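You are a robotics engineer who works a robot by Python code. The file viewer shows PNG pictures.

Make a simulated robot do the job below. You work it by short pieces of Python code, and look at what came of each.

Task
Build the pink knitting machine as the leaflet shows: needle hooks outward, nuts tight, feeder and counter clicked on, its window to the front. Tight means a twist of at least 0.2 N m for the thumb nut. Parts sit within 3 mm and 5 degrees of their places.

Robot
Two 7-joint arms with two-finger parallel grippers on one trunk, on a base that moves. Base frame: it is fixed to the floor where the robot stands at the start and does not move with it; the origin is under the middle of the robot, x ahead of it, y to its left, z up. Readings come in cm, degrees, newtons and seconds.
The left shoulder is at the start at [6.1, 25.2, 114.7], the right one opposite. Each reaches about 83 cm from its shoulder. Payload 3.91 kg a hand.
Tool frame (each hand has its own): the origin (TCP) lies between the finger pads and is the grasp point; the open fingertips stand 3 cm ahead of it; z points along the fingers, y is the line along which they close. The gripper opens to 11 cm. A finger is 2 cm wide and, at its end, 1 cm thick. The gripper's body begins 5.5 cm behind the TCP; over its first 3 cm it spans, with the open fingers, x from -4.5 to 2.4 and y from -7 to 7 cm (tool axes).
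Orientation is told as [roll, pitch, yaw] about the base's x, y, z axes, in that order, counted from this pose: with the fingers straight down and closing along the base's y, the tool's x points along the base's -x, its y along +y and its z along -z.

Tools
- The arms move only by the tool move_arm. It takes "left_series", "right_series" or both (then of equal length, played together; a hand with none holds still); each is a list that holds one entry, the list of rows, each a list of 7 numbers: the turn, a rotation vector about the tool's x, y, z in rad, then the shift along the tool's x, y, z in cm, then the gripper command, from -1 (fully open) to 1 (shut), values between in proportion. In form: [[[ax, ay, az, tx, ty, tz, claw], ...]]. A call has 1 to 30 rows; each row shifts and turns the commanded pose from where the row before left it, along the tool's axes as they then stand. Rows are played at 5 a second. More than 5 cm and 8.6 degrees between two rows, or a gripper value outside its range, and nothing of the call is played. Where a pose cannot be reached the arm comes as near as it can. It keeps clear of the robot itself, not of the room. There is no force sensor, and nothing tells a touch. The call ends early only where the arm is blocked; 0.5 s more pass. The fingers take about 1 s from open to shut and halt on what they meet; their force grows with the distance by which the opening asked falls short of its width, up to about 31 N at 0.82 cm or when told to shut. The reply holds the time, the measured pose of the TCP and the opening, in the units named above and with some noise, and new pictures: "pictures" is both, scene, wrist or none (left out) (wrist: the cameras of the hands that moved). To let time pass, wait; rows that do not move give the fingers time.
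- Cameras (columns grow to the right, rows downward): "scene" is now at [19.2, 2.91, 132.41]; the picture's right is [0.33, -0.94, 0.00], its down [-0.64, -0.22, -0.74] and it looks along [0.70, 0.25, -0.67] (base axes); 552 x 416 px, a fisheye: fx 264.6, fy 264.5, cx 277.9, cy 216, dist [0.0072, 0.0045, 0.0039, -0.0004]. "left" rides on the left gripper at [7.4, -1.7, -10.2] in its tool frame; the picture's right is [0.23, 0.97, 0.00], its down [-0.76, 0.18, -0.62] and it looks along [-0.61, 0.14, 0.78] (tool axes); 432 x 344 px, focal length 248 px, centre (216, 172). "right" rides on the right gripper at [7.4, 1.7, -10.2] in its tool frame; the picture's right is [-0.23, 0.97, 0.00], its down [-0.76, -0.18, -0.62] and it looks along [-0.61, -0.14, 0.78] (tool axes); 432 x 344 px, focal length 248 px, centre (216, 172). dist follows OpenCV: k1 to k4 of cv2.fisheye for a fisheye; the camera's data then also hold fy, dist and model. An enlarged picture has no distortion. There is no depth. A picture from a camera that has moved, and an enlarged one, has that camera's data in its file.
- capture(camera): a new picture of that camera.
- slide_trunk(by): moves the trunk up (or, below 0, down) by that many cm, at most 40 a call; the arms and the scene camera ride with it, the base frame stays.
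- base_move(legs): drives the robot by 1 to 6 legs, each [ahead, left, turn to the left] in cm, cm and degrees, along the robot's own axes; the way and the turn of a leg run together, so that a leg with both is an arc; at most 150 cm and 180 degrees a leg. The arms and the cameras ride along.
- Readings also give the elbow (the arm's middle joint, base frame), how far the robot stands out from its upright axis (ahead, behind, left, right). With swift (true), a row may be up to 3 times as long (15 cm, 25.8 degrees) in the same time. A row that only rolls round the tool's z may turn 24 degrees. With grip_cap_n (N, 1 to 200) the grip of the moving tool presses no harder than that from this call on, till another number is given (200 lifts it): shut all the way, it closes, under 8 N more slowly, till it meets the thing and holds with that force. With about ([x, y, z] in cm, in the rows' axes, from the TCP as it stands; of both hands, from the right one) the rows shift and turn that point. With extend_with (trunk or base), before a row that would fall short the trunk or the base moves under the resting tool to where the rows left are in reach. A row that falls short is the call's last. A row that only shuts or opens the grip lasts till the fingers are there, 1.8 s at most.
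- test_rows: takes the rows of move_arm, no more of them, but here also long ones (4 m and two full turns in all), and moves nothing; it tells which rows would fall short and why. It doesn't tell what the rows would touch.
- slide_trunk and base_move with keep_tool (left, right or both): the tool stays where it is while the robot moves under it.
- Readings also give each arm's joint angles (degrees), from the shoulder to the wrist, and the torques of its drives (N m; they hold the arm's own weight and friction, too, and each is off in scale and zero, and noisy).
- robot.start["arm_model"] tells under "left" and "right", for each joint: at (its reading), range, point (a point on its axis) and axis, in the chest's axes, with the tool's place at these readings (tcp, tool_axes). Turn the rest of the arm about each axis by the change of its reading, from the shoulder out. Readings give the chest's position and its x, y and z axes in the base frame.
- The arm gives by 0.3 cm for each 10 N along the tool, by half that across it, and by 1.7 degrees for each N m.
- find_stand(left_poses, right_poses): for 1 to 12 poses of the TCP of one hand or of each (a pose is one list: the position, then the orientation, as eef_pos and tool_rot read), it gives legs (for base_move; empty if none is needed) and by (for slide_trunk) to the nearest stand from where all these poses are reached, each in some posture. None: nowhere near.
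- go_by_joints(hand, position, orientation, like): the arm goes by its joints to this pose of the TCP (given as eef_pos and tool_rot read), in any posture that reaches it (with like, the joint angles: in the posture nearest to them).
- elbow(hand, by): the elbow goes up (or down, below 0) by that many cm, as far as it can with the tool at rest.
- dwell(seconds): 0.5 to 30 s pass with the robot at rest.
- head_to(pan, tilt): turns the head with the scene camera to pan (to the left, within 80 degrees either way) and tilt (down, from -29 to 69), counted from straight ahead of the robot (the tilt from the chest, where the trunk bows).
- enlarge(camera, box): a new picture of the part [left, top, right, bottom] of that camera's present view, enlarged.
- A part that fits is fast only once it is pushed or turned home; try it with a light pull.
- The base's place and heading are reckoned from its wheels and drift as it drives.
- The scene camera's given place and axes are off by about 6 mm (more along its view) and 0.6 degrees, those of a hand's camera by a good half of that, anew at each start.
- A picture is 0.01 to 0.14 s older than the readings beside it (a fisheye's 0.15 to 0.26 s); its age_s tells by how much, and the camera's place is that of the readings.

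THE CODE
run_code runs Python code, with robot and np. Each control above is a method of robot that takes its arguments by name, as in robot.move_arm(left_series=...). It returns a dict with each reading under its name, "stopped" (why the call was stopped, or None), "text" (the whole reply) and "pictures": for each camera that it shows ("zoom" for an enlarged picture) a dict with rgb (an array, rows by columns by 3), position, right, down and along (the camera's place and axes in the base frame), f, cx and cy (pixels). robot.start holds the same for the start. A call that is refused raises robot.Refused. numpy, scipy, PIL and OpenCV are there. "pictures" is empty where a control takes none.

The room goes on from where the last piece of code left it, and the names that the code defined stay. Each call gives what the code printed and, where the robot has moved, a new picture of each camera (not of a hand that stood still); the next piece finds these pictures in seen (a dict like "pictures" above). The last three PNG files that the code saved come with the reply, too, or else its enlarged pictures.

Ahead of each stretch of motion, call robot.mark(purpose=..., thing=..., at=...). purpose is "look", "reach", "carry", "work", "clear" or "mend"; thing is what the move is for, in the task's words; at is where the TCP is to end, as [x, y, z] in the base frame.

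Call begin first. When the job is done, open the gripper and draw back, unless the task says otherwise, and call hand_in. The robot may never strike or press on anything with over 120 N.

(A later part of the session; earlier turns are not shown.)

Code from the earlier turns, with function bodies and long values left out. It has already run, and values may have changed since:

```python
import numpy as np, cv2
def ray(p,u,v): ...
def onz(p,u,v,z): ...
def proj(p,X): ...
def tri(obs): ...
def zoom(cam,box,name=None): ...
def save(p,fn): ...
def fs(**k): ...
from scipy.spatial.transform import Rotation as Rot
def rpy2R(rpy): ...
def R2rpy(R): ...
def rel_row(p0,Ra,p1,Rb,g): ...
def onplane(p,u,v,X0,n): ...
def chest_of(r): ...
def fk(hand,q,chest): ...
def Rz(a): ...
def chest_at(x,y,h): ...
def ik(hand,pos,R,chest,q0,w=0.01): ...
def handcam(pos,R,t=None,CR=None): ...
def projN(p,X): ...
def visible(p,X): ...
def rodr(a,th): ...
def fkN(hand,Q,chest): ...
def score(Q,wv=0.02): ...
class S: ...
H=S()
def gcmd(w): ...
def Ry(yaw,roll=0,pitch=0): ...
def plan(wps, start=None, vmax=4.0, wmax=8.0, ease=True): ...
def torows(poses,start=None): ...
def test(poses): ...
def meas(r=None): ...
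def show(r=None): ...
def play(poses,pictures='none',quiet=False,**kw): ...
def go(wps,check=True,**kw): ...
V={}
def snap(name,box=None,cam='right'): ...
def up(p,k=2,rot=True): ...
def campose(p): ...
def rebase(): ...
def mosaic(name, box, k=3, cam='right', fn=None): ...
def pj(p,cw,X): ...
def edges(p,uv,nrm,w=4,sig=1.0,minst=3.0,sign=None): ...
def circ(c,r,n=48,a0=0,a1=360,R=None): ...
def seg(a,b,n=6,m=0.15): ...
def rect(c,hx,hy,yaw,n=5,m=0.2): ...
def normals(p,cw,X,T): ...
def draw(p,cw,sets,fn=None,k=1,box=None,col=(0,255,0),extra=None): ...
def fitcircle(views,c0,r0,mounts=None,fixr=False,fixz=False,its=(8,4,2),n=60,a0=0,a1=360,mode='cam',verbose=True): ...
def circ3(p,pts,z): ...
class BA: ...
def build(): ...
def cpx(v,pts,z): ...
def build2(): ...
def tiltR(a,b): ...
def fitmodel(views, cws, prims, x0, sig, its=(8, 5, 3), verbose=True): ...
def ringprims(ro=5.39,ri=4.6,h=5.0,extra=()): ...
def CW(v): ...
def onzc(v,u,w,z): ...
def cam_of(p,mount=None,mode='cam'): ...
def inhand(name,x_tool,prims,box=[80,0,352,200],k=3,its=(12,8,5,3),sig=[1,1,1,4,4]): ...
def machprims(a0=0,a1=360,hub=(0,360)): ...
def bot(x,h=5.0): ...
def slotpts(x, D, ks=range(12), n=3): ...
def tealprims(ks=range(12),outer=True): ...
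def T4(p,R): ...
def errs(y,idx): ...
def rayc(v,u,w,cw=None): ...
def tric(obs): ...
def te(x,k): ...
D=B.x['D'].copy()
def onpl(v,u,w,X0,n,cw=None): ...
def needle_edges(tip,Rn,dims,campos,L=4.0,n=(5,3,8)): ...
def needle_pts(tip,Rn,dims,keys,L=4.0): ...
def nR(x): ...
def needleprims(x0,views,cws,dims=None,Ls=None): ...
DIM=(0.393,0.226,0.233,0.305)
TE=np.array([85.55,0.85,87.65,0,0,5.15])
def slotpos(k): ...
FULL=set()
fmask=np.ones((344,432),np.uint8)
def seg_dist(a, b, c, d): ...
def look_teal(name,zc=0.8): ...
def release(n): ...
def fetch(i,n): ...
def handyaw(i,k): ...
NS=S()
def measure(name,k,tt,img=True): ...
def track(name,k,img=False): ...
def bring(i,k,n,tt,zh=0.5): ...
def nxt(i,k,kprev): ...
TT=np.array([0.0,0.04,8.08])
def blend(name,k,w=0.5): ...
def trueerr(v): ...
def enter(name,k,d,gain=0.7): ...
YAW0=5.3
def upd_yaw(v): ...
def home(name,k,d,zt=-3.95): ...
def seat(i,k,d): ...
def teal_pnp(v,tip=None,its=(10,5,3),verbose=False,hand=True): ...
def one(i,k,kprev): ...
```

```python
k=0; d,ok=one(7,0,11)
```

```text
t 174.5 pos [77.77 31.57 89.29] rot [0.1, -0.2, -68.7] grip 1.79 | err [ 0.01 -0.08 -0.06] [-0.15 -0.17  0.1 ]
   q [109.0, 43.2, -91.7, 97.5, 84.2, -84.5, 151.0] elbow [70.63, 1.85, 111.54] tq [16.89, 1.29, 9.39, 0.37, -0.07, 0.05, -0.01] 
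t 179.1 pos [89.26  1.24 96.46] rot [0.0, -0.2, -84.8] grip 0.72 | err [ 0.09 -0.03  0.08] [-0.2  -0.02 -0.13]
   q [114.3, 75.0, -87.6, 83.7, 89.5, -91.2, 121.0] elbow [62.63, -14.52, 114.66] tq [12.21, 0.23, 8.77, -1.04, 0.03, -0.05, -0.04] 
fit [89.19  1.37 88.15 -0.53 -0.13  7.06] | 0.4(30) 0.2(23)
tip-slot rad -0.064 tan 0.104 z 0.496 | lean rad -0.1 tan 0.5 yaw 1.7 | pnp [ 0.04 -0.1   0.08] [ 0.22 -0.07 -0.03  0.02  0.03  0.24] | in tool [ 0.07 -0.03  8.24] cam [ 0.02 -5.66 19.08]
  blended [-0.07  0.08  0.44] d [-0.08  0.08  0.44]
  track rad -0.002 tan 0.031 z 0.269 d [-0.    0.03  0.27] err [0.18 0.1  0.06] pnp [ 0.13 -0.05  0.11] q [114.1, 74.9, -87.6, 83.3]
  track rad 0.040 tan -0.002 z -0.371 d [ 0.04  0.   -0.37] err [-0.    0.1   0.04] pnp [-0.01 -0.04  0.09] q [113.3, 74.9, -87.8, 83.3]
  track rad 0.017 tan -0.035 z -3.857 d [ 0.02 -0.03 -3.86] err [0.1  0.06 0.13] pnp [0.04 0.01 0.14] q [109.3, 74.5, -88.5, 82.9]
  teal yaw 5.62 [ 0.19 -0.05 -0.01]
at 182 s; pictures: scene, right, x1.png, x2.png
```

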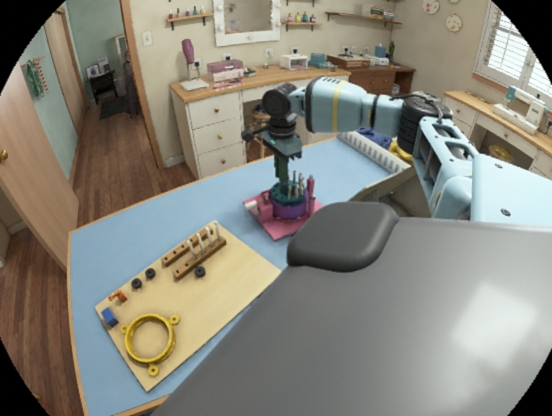

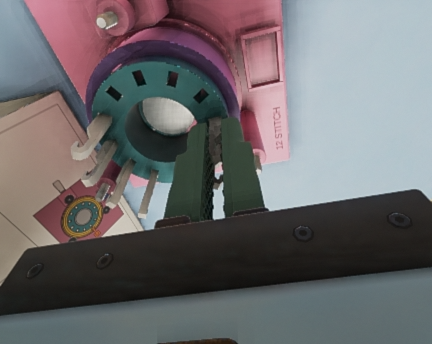

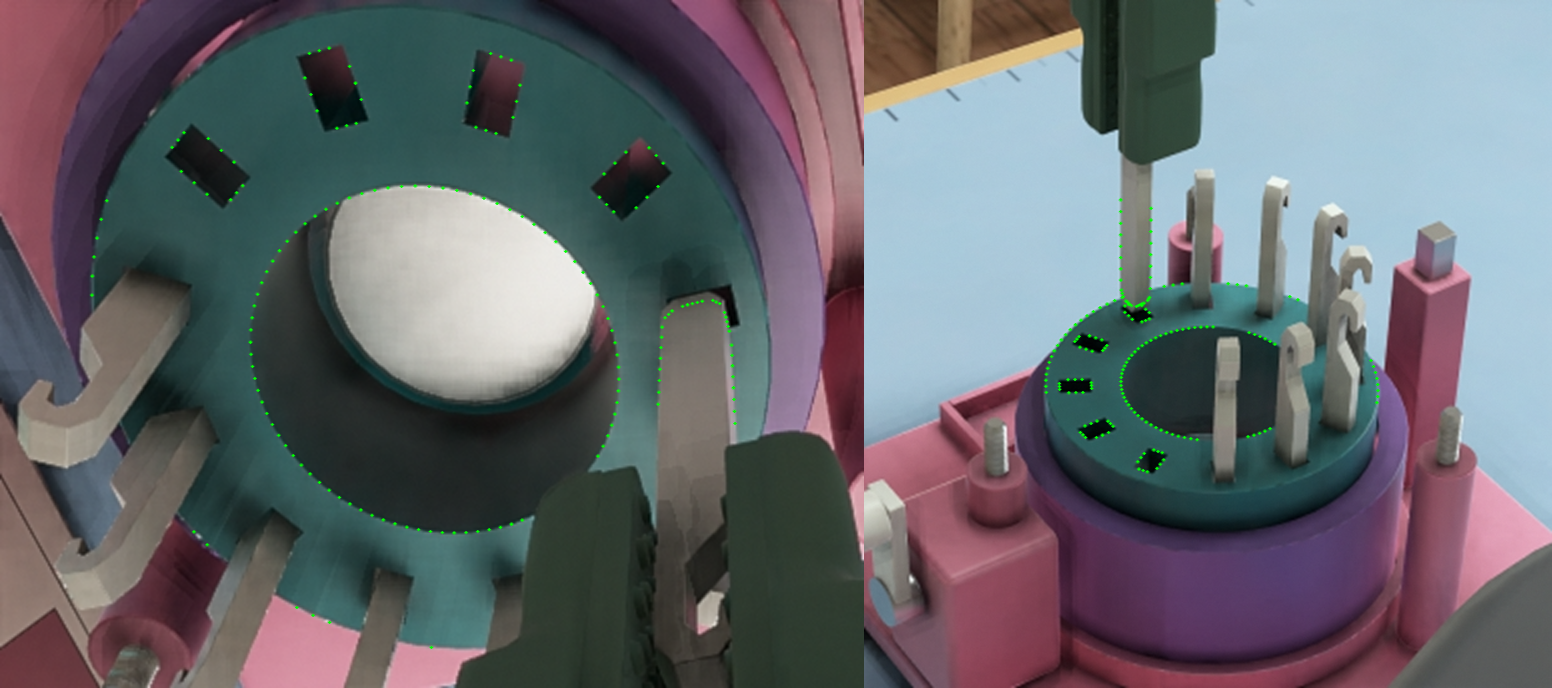

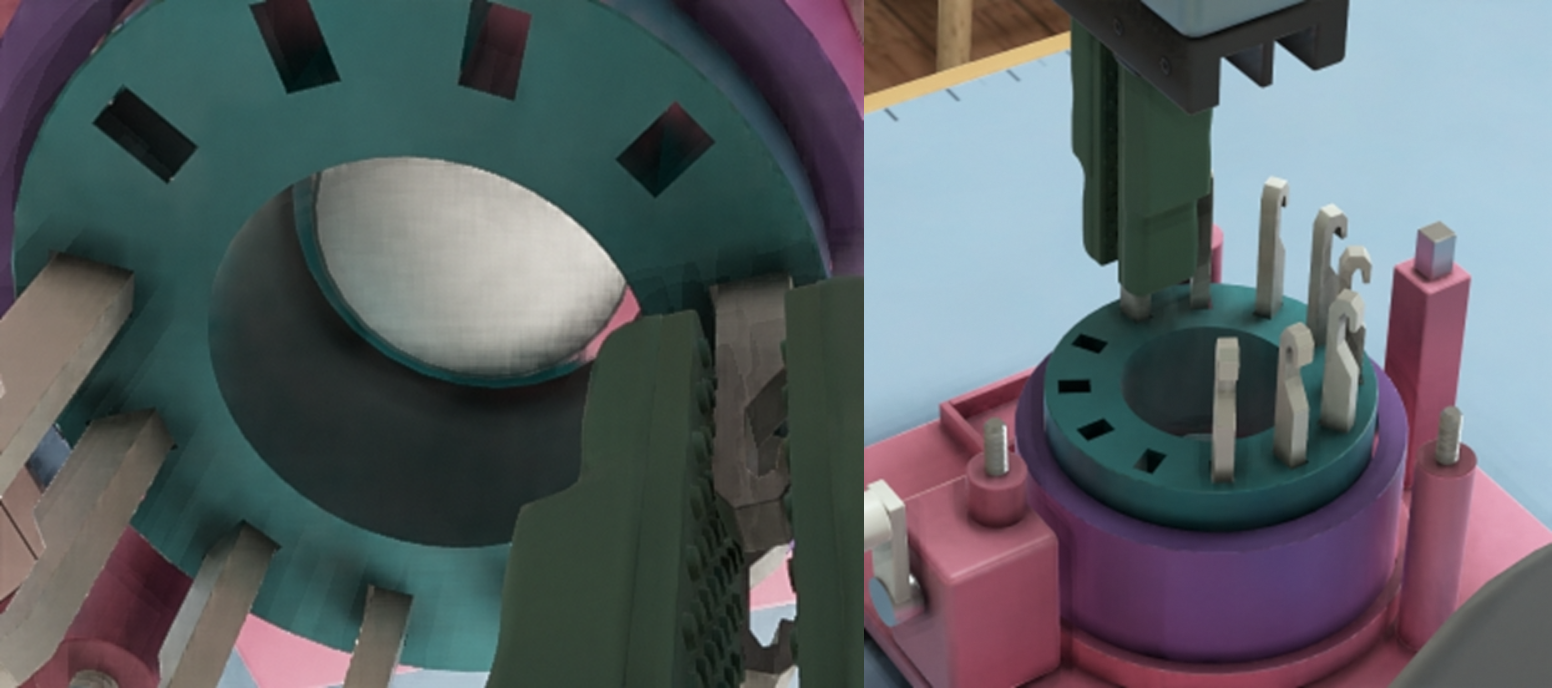

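```python
def measure(name,k,tt,img=True):
    look_teal(name); pm,Rm=meas(); tip=pm+Rm@tt; vs=[name+'h',name+'s']; cws=[];Xs=[];xs=[]
    for v in vs:
        cw,x,X=teal_pnp(v,tip); cws.append(cw);Xs.append(X);xs.append(x)
    az=TE[5]+30*k; best=None
    for dy in (-5.55,-5.68,-5.82):
        x0=np.r_[cws[0][0]+cws[0][1]@np.array([0.04,dy,19.2]),0,0,az]
        pr=needleprims(x0,vs,cws,DIM,Ls=[3.0,3.5])
        xn=fitmodel(vs,cws,pr,x0,[.2,.2,.15,1.5,1.5,1.5],its=(7,4,3),verbose=False)
        sc=0
        for v,cw,q in zip(vs,cws,pr):
            X,T=q[0](xn); uv,nr=normals(V[v],cw,X,T); e_,ok=edges(V[v],uv,nr,2); sc+=(ok*np.exp(-0.5*(np.linalg.norm(e_-uv,axis=1)/0.7)**2)).sum()
        if best is None or sc>best[0]: best=(sc,xn,pr)
    sc,xn,pr=best
    d=xn[:3]-slotpos(k); l=Rz(-az)@d; tl=Rz(-az)@tiltR(xn[3],xn[4])[:,2]
    NS.cam=cws[0][1].T@(xn[:3]-cws[0][0]); NS.tt=Rm.T@(xn[:3]+xs[0][:3]-pm); NS.pnp=xs
    print('score %.0f tip-slot rad %.3f tan %.3f z %.3f | lean rad %.1f tan %.1f yaw %.1f'%(sc,*l,np.degrees(tl[0]),np.degrees(tl[1]),xn[5]-az),'| pnp',xs[0][:3],xs[1],'| in tool',NS.tt,'cam',NS.cam)
    if img:
        a=draw(V[vs[0]],cws[0],[Xs[0],pr[0][0](xn)[0]],k=2); b=draw(V[vs[1]],cws[1],[Xs[1],pr[1][0](xn)[0]],k=688/552)
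        save(np.hstack([a,b[:688]]),'x1.png')
    return d
BIAS=np.array([-0.03,-0.05,0.15])
k=1; d,ok=one(8,1,0)
```

```text
t 185.9 pos [78.78 29.12 89.41] rot [0.1, 0.0, -68.8] grip 1.9 | err [ 0.07 -0.1   0.06] [ 0.04 -0.09  0.  ]
   q [110.6, 47.0, -92.9, 98.7, 85.2, -83.7, 148.4] elbow [70.46, -0.2, 111.98] tq [16.93, 0.64, 9.05, -0.52, -0.14, 0.03, 0.0] 
t 190.2 pos [88.6   3.2  96.48] rot [0.0, 0.1, -54.4] grip 0.71 | err [0.08 0.19 0.1 ] [ 0.08  0.06 -0.02]
   q [117.2, 74.4, -90.0, 86.4, 90.3, -91.2, 94.0] elbow [62.93, -14.12, 114.64] tq [12.3, 0.22, 8.9, -1.17, 0.04, -0.04, -0.05] 
score 60 tip-slot rad 0.002 tan 0.070 z 0.302 | lean rad 0.1 tan -0.0 yaw 0.5 | pnp [ 0.1  -0.01  0.11] [ 0.19 -0.04 -0.01  0.03  0.03  0.04] | in tool [-0.09  0.    8.42] cam [ 0.06 -5.76 19.32]
  blended [0.01 0.09 0.36] d [-0.05  0.08  0.36]
  track rad -0.019 tan 0.046 z 0.192 d [-0.04  0.03  0.19] err [ 0.1   0.15 -0.02] pnp [ 0.12 -0.03  0.05] q [117.0, 74.4, -90.0, 86.3]
  track rad 0.034 tan 0.004 z -0.368 d [ 0.03  0.02 -0.37] err [ 0.15  0.24 -0.05] pnp [0.11 0.04 0.02] q [116.3, 74.3, -90.1, 86.0]
  track rad 0.006 tan 0.037 z -3.957 d [-0.02  0.03 -3.96] err [-0.05  0.12  0.12] pnp [0.01 0.01 0.09] q [112.2, 74.1, -90.9, 85.8]
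  teal yaw 4.59 [ 0.19 -0.04 -0.01]
at 193 s; pictures: scene, right, x1.png, x2.png
```

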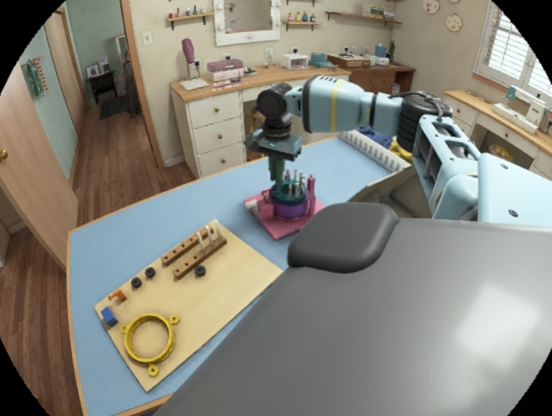

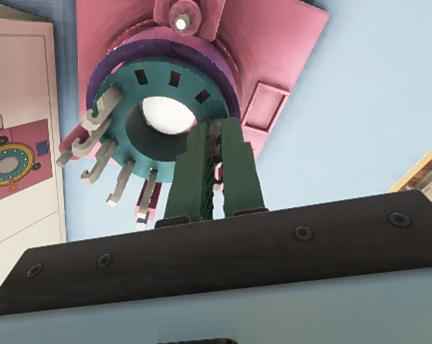

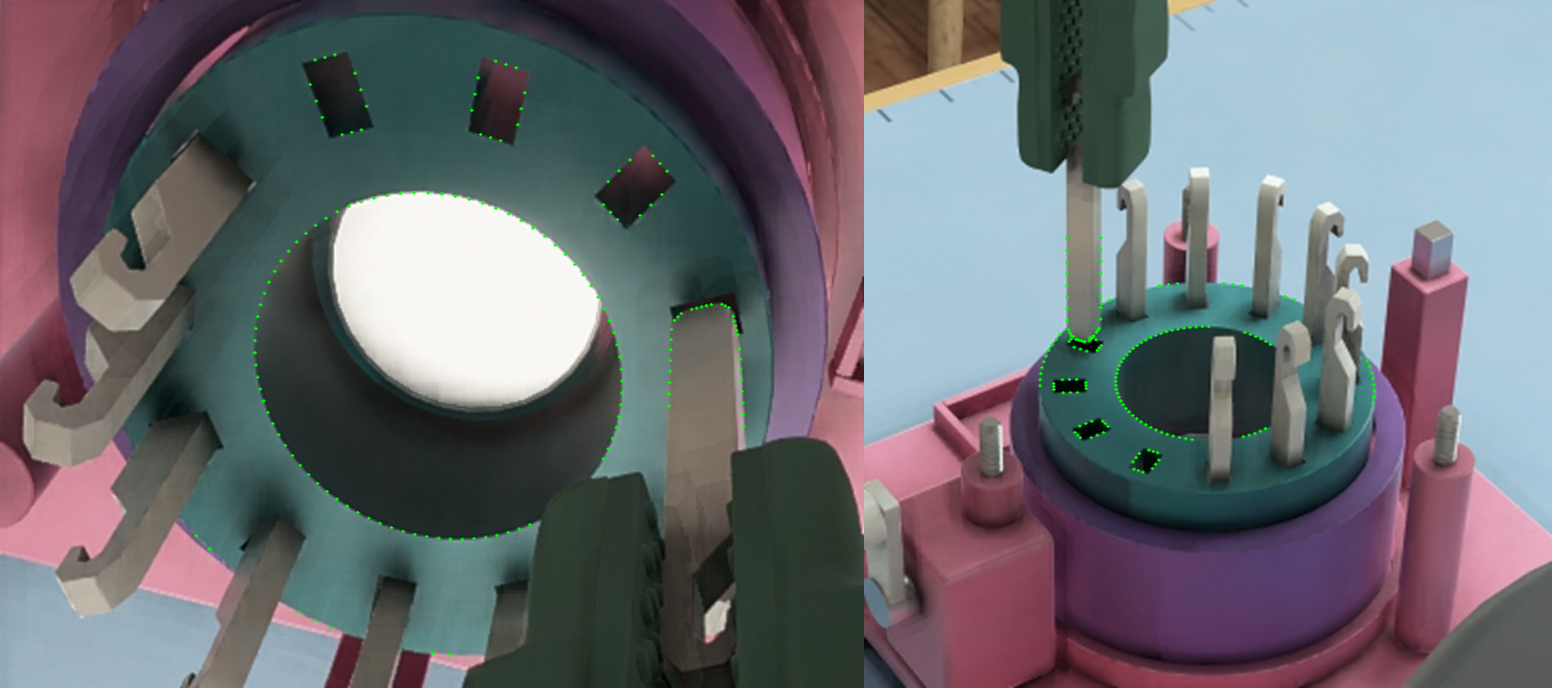

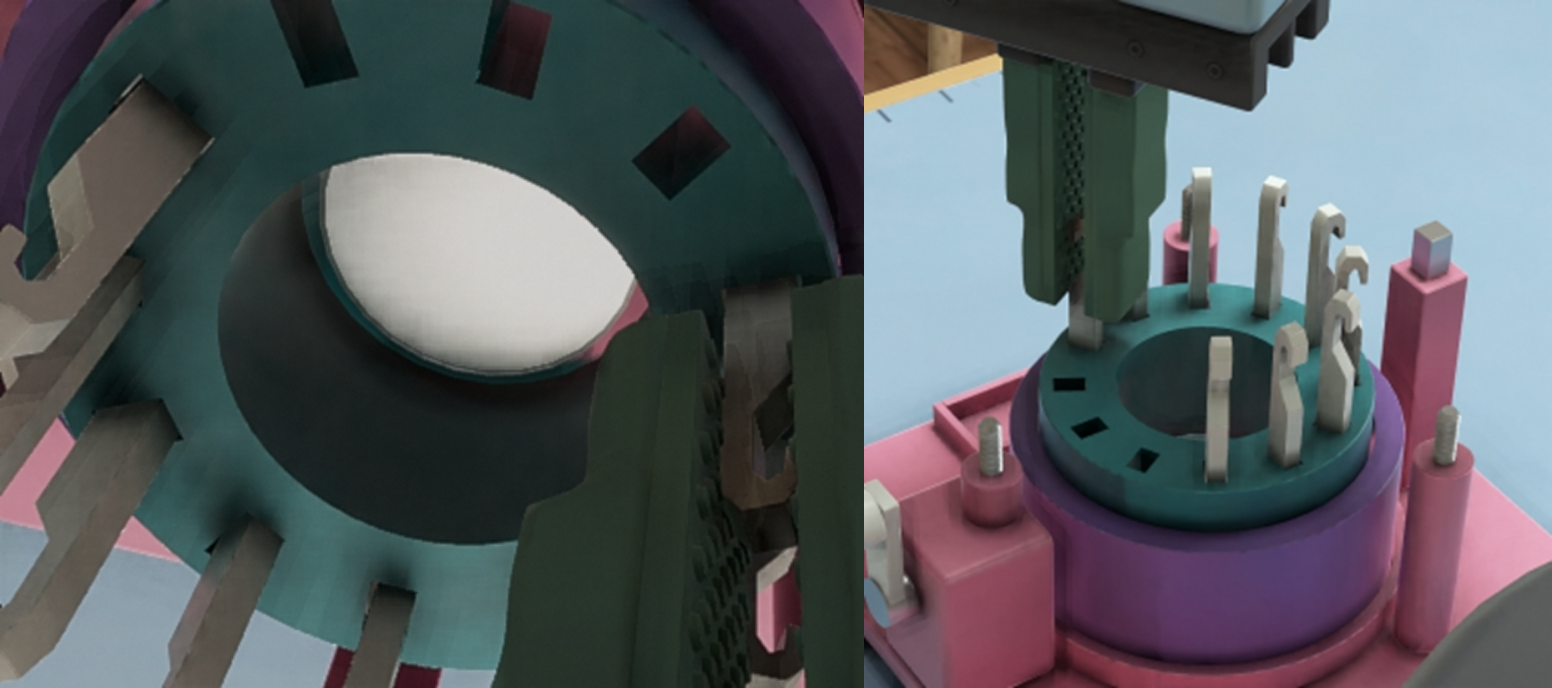

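```python
k=2; d,ok=one(9,2,1)
```

```text
t 197.0 pos [79.7  26.99 89.49] rot [0.0, -0.3, -68.8] grip 1.81 | err [0.05 0.19 0.14] [-0.28 -0.11  0.  ]
   q [109.8, 50.0, -92.4, 99.0, 84.8, -83.9, 145.7] elbow [69.81, -2.27, 112.16] tq [16.08, 1.33, 8.58, -0.27, -0.14, 0.06, 0.0] 
t 201.1 pos [87.3   4.21 96.42] rot [-0.3, -0.3, -25.4] grip 0.71 | err [0.19 0.02 0.04] [-0.4  -0.14  0.01]
   q [112.1, 74.8, -84.9, 90.4, 88.7, -92.0, 68.6] elbow [62.56, -14.36, 114.6] tq [12.13, 1.41, 8.73, -0.23, -0.03, 0.03, -0.02] 
score 54 tip-slot rad -0.090 tan -0.180 z 0.500 | lean rad 0.1 tan -2.1 yaw 1.2 | pnp [ 0.03 -0.05  0.05] [ 0.18 -0.04 -0.    0.04  0.02 -0.06] | in tool [-0.03 -0.08  8.22] cam [ 0.07 -5.6  19.26]
  blended [-0.09 -0.17  0.53] d [ 0.12 -0.15  0.53]
  track rad 0.014 tan -0.034 z 0.118 d [ 0.04 -0.    0.12] err [ 0.18 -0.03 -0.04] pnp [ 0.05 -0.05  0.03] q [116.5, 75.0, -90.2, 90.7]
  track rad 0.019 tan 0.049 z -0.464 d [-0.04  0.04 -0.46] err [ 0.07 -0.07 -0.04] pnp [-0.02 -0.12  0.1 ] q [115.8, 74.9, -90.3, 90.5]
  track rad -0.002 tan 0.082 z -3.840 d [-0.08  0.03 -3.84] err [ 0.12  0.12 -0.1 ] pnp [-0.04  0.09  0.06] q [111.9, 74.7, -91.2, 90.6]
  teal yaw 3.42 [ 0.13 -0.05 -0.  ]
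at 204 s; pictures: scene, right, x1.png, x2.png
```

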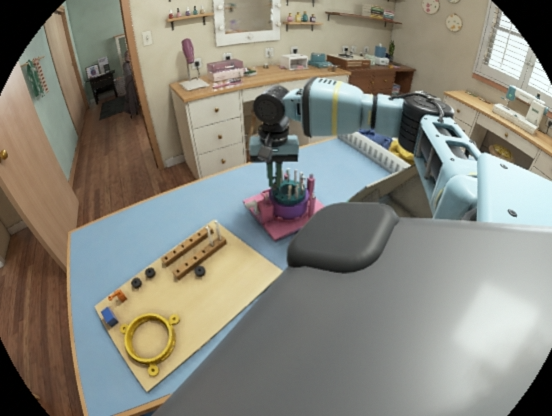

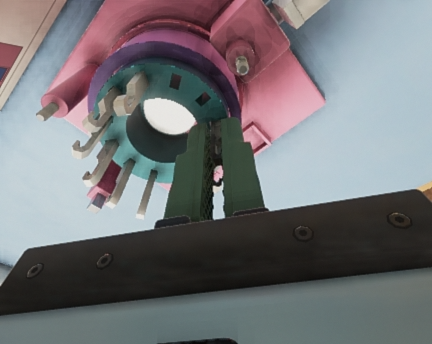

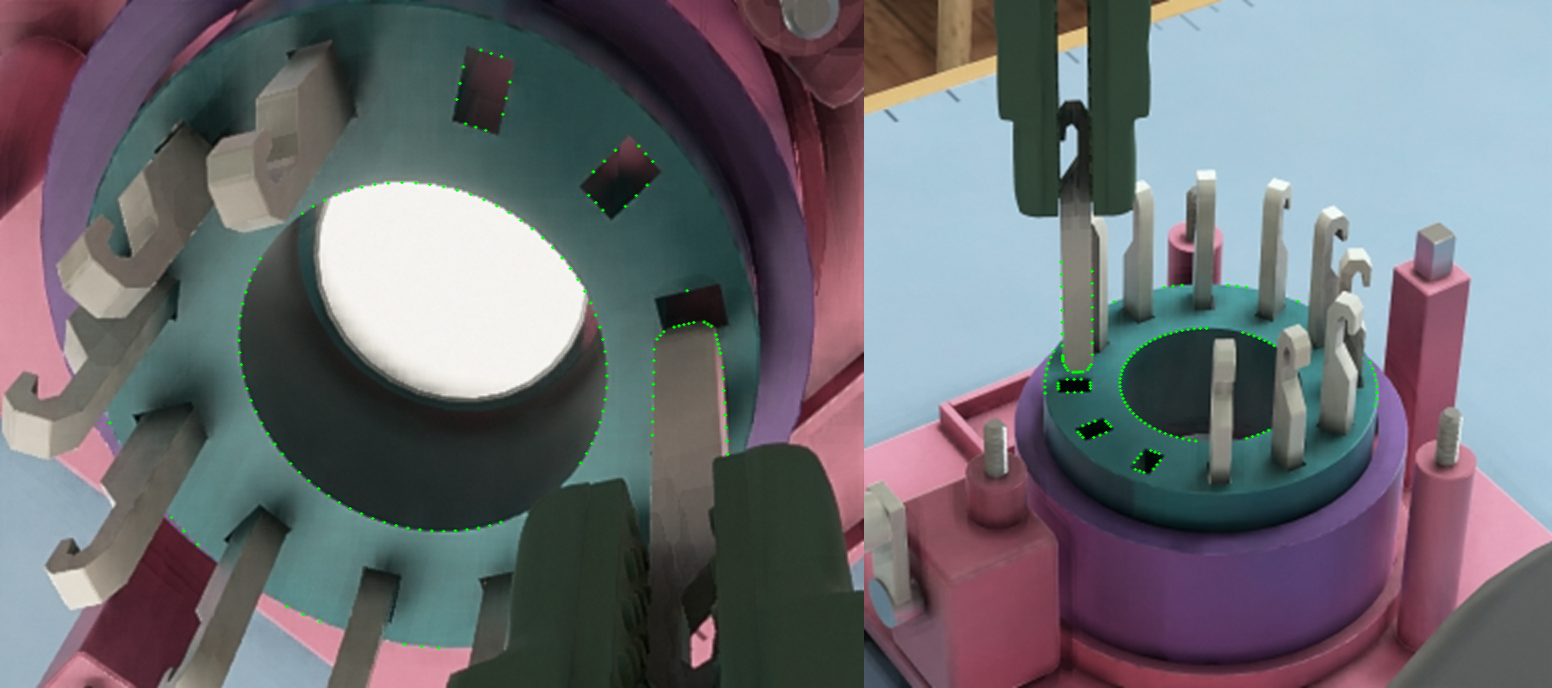

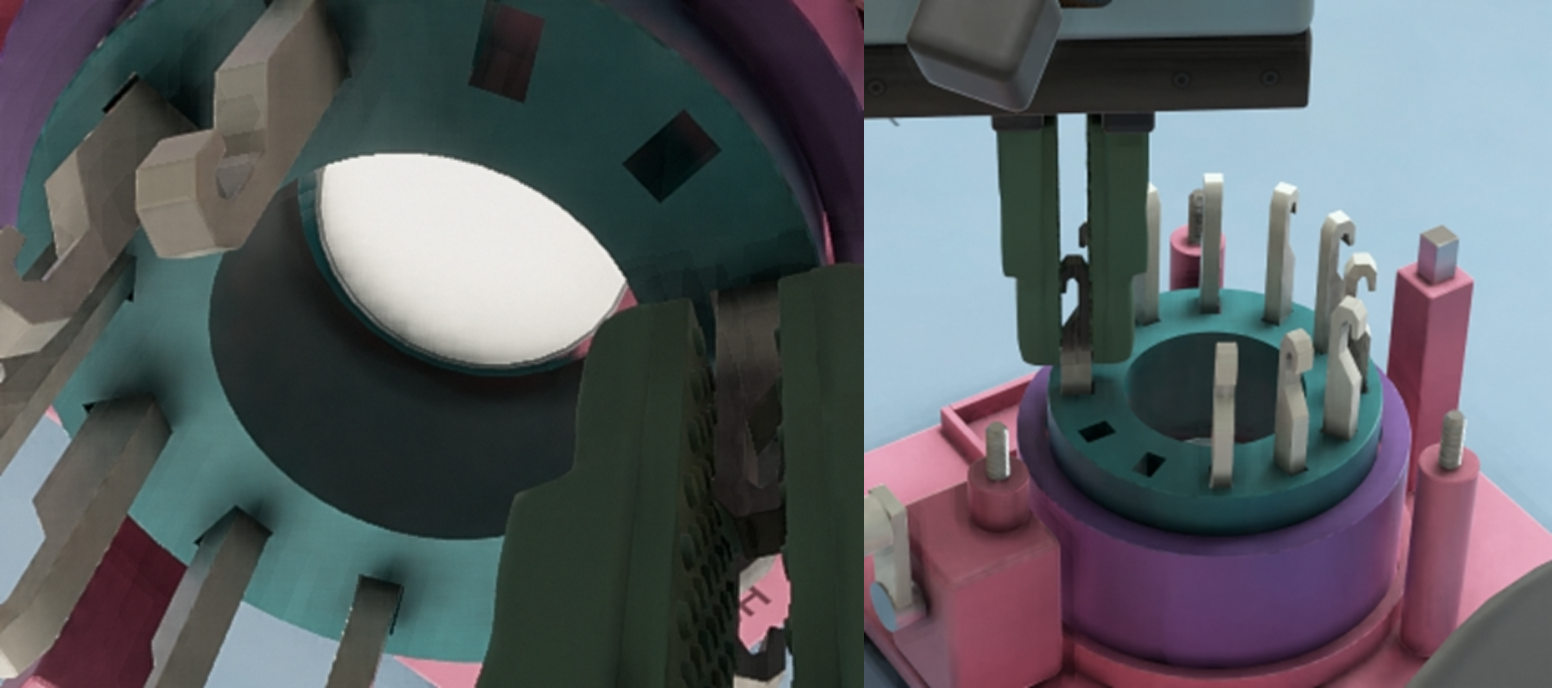

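```python
BIAS=np.array([-0.06,0.0,0.15]); k=3; d,ok=one(10,3,2)
```

```text
t 208.0 pos [80.57 24.63 89.17] rot [-0.3, 0.0, -69.0] grip 1.79 | err [-0.03  0.26 -0.18] [-0.11  0.28 -0.2 ]
   q [109.2, 53.3, -92.1, 98.8, 85.2, -83.5, 142.4] elbow [69.43, -4.02, 112.07] tq [15.36, 0.47, 8.58, 0.31, -0.11, 0.06, 0.03] 
t 212.7 pos [85.43  4.67 96.21] rot [-0.2, 0.1, 3.2] grip 0.72 | err [ 0.14  0.08 -0.17] [-0.21  0.09 -0.22]
   q [117.7, 77.1, -90.8, 95.5, 90.4, -90.9, 42.8] elbow [62.09, -15.31, 114.64] tq [11.87, -1.0, 8.72, -0.91, -0.05, 0.01, -0.08] 
score 51 tip-slot rad 0.057 tan -0.177 z 0.392 | lean rad -0.2 tan -1.0 yaw 1.1 | pnp [-0.    0.03  0.13] [ 0.08 -0.04  0.04  0.05  0.04 -0.09] | in tool [-0.11  0.08  8.04] cam [ 0.11 -5.46 19.17]
  blended [ 0.06 -0.18  0.38] d [0.18 0.07 0.38]
  track rad 0.052 tan -0.111 z 0.247 d [0.11 0.06 0.25] err [ 0.11  0.06 -0.27] pnp [-0.1  -0.08 -0.02] q [117.6, 77.4, -90.8, 95.9]
  track rad -0.005 tan 0.001 z 0.190 d [-0.   -0.01  0.19] err [ 0.05  0.01 -0.11] pnp [-0.08 -0.07  0.16] q [117.6, 77.6, -90.8, 96.3]
  track rad -0.021 tan 0.006 z -0.368 d [-0.   -0.02 -0.37] err [ 0.13  0.09 -0.26] pnp [-0.03 -0.02  0.04] q [116.9, 77.5, -91.0, 96.0]
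  track rad -0.035 tan 0.182 z -3.898 d [-0.18 -0.05 -3.9 ] err [-0.01 -0.04 -0.11] pnp [-0.07 -0.09  0.09] q [112.8, 77.8, -92.1, 96.4]
  teal yaw 5.00 [ 0.06 -0.13  0.01]
at 216 s; pictures: scene, right, x1.png, x2.png
```

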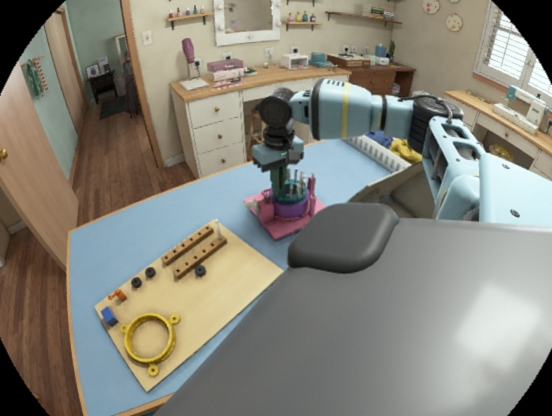

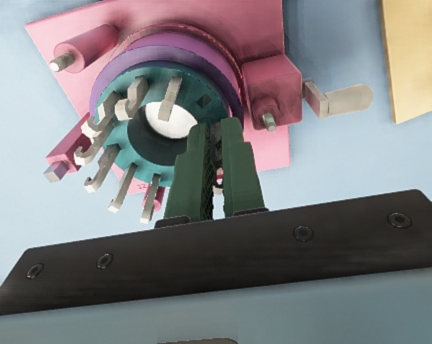

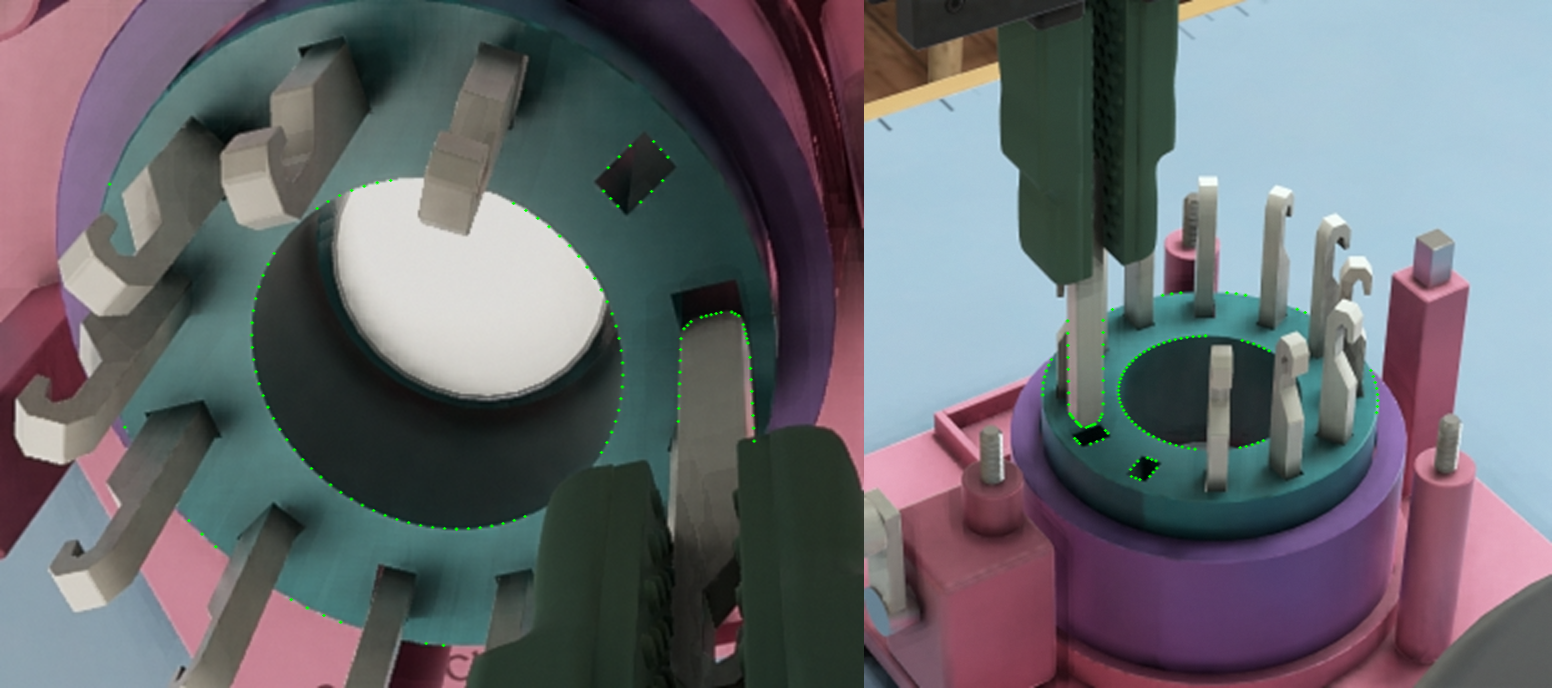

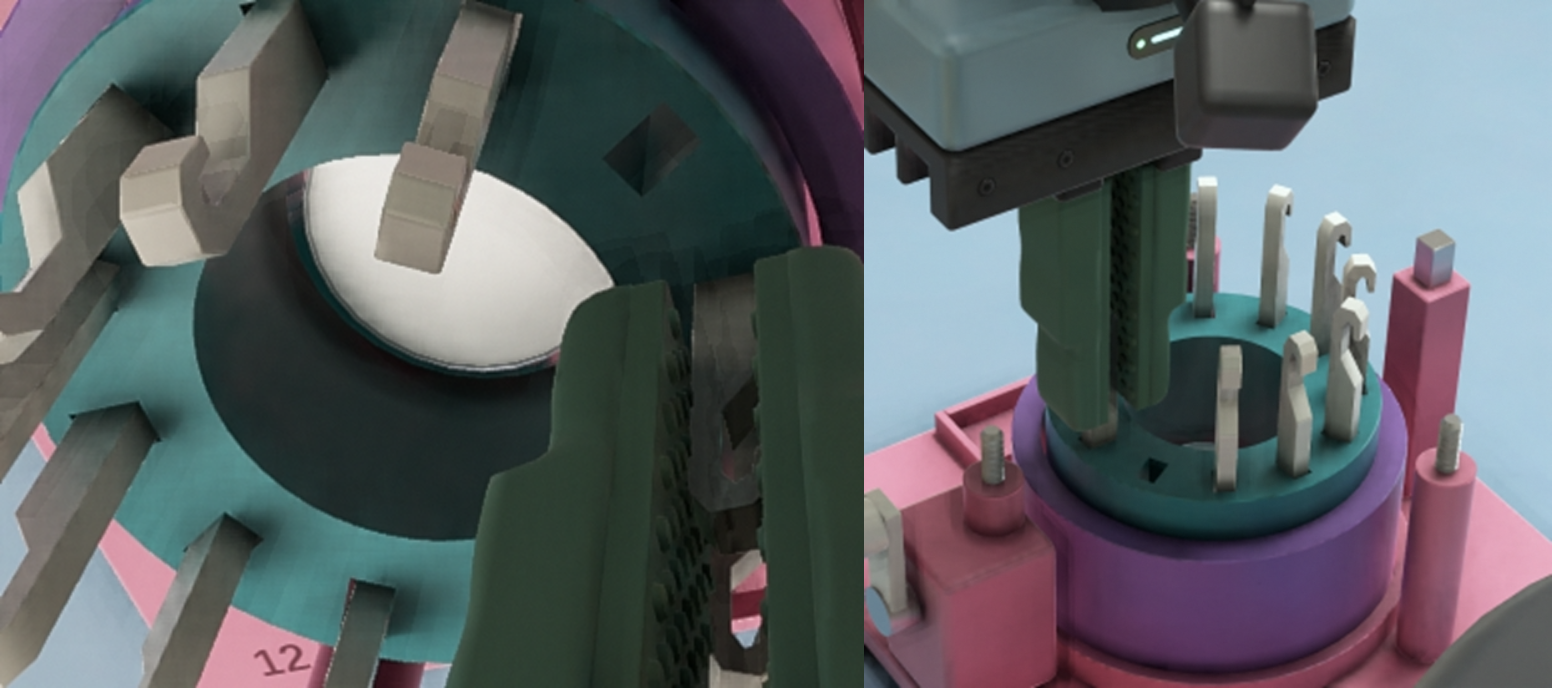

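```python
BIAS=np.array([-0.1,-0.08,0.15]); k=4; d=nxt(11,4,3)
if abs(NS.pnp[1][5])>0.2: TE[5]+=NS.pnp[1][5]; d=measure('N11a',k,TT)
d=blend('N11a',k); print(TE)
```

```text
t 220.4 pos [81.68 22.14 89.3 ] rot [-0.2, -0.2, -69.0] grip 1.83 | err [ 0.14  0.2  -0.05] [-0.26  0.11 -0.2 ]
   q [110.3, 56.6, -92.3, 98.9, 85.6, -83.6, 139.2] elbow [68.52, -5.52, 112.4] tq [15.31, 0.66, 8.52, -0.23, -0.14, 0.05, -0.08] 
t 226.1 pos [83.45  4.02 96.33] rot [0.0, 0.1, 35.0] grip 0.71 | err [ 0.08  0.17 -0.05] [-0.06  0.08  0.  ]
   q [112.4, 80.3, -85.2, 100.4, 89.8, -91.7, 12.7] elbow [60.47, -16.63, 114.45] tq [10.71, 0.6, 8.71, -0.48, -0.09, -0.07, -0.02] 
score 48 tip-slot rad 0.012 tan -0.080 z 0.541 | lean rad -0.4 tan -1.0 yaw 0.1 | pnp [-0.1  -0.05  0.07] [ 0.03 -0.09  0.04  0.04  0.03  0.15] | in tool [ 0.06 -0.01  8.07] cam [ 0.08 -5.53 19.13]
  blended [ 0.01 -0.09  0.51] d [0.07 0.06 0.51]
[85.57  0.93 87.65  0.    0.    5.  ]
at 226 s; pictures: scene, right, x1.png
```

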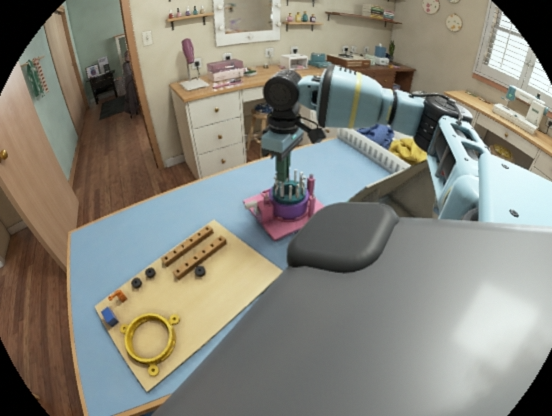

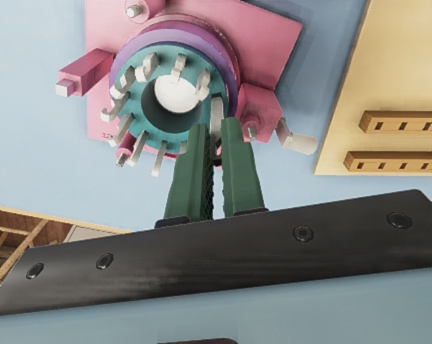

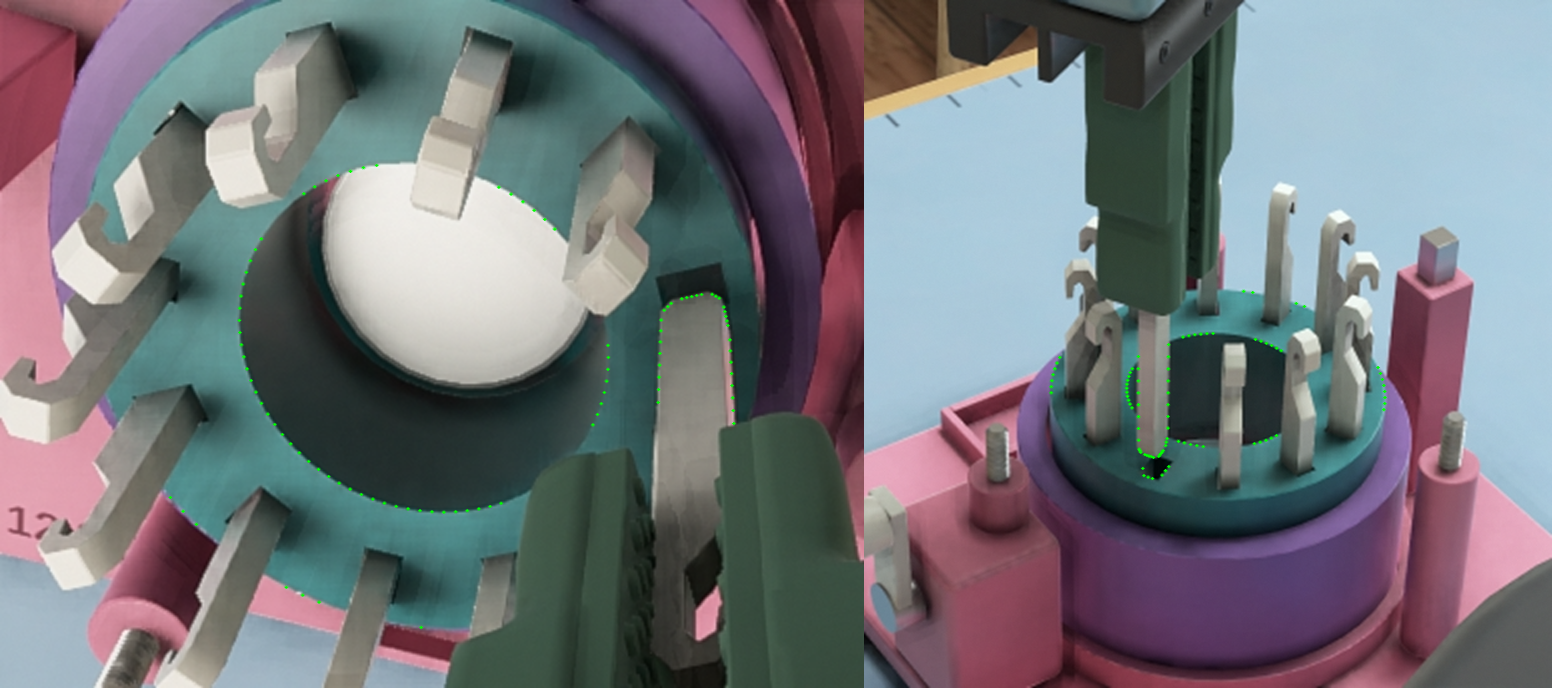

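```python
pm,Rm=meas(); ims=[]
for v in ('N11ah','N11as'):
    cw,x,X=teal_pnp(v,pm+Rm@NS.tt); Xs=slotpts(TE,D,[4],5)[0]; u=pj(V[v],cw,slotpos(4))[0]; print(x)
    ims.append(draw(V[v],cw,[Xs],k=8,box=[u[0]-40,u[1]-40,u[0]+41,u[1]+41])[:640,:640])
save(np.hstack(ims),'x1.png')
```

```text
[-0.1  -0.05  0.07 -0.04 -0.05 -0.  ]
[ 0.04 -0.09  0.04  0.04  0.03  0.18]
at 226 s; pictures: x1.png
```

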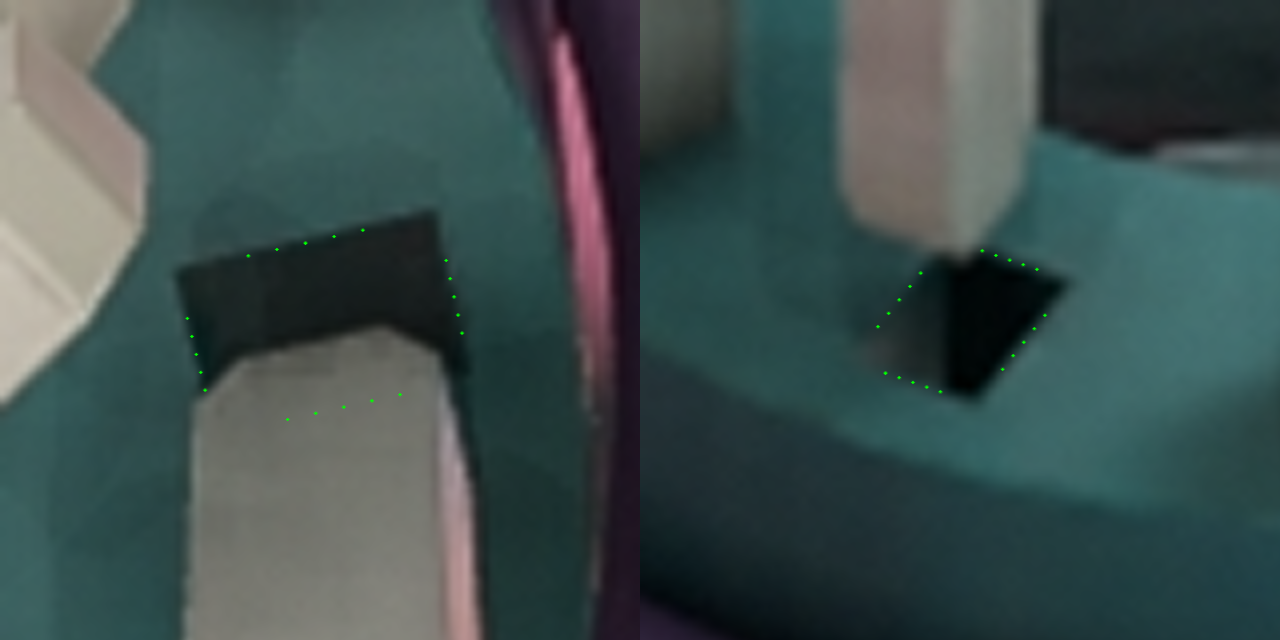

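```python
TE[5]+=0.1; d=blend('N11a',k,0); d,ok=seat(11,4,d)
```

```text
blended [ 0.01 -0.1   0.51] d [0.08 0.06 0.51]
  track rad 0.061 tan -0.118 z 0.213 d [0.06 0.12 0.21] err [ 0.02  0.12 -0.03] pnp [-0.12 -0.12  0.13] q [112.2, 80.5, -85.3, 100.5]
  track rad 0.002 tan -0.030 z 0.180 d [0.02 0.02 0.18] err [-0.04  0.09  0.  ] pnp [-0.23 -0.15  0.07] q [112.1, 80.7, -85.3, 100.6]
  track rad -0.034 tan 0.094 z -0.332 d [-0.06 -0.08 -0.33] err [ 0.07  0.15 -0.15] pnp [-0.06 -0.01  0.06] q [111.5, 80.9, -85.5, 100.7]
  track rad -0.022 tan 0.091 z -3.845 d [-0.06 -0.07 -3.85] err [-0.    0.16  0.07] pnp [-0.16 -0.02  0.06] q [107.5, 80.4, -86.9, 100.1]
  teal yaw 5.07 [ 0.11 -0.08  0.04]
at 229 s; pictures: scene, right, x2.png
```

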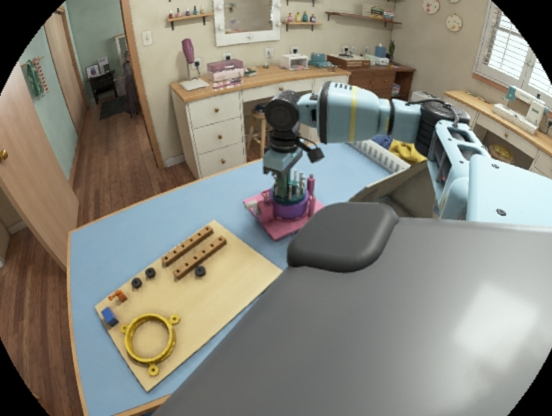

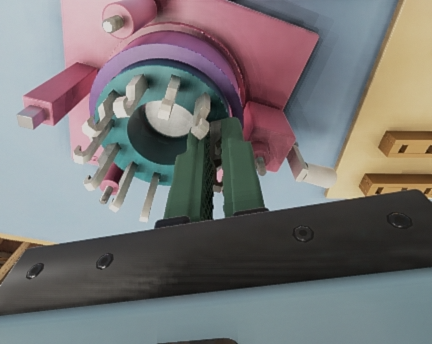

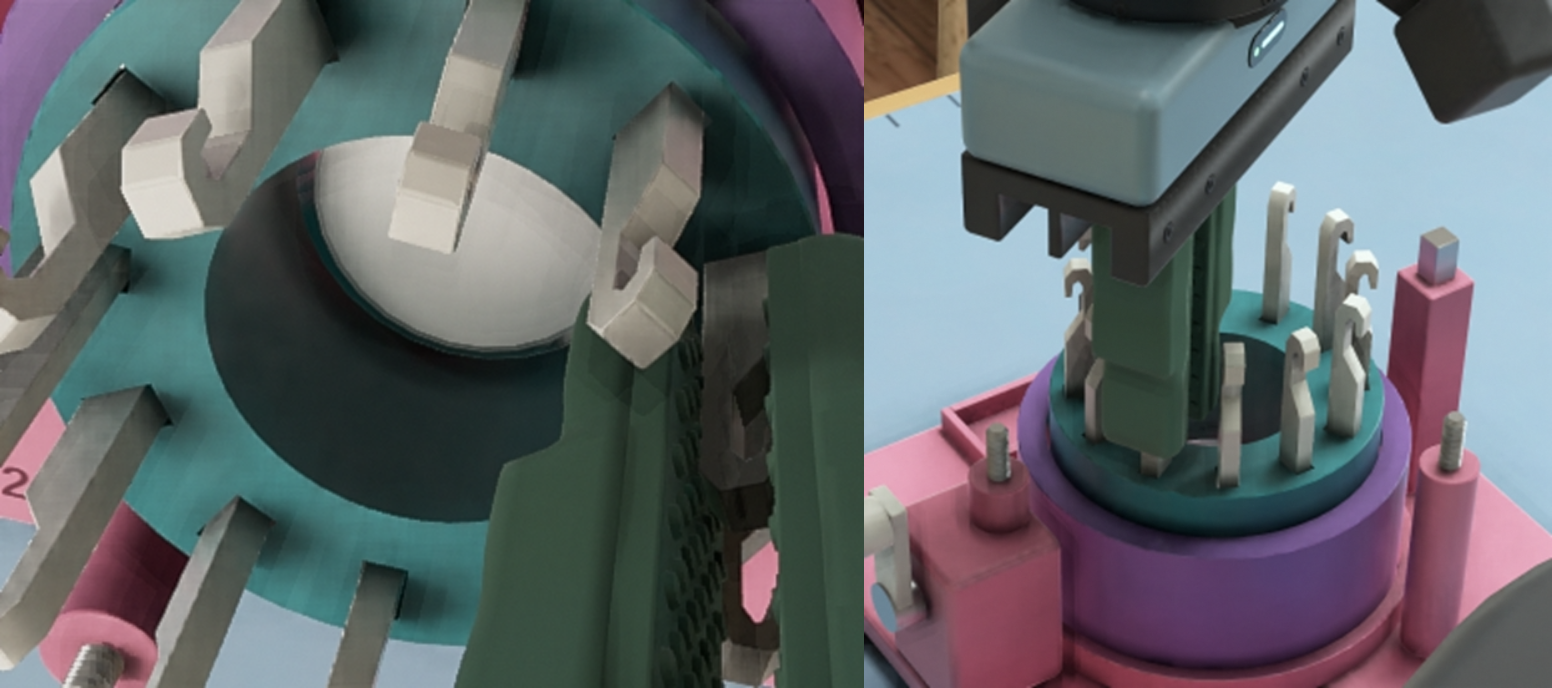

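```python
release(12); FULL.add(4)
p=H.pos.copy()
r=go([dict(p=[p[0],p[1],96.2],v=2.0)])
snap('sc_y',[110,300,195,385],'scene'); snap('sc_z',[259,160,319,220],'scene'); p=mosaic('w_n',[90,0,290,190],4)
save(up(V['sc_y'],2,False),'x1.png'); save(up(V['sc_z'],2,False),'x2.png')
```

```text
t 231.2 pos [83.29  3.8  95.96] rot [0.0, 0.0, 34.9] grip 1.74 | err [ 0.05  0.11 -0.24] [ 0.   0.  -0.1]
   q [111.7, 80.7, -85.9, 100.6, 89.3, -90.5, 12.5] elbow [60.35, -16.77, 114.66] tq [11.06, 0.34, 9.03, -0.7, 0.03, -0.08, 0.0]
at 231 s; pictures: scene, right, w_n.png, x1.png, x2.png
```

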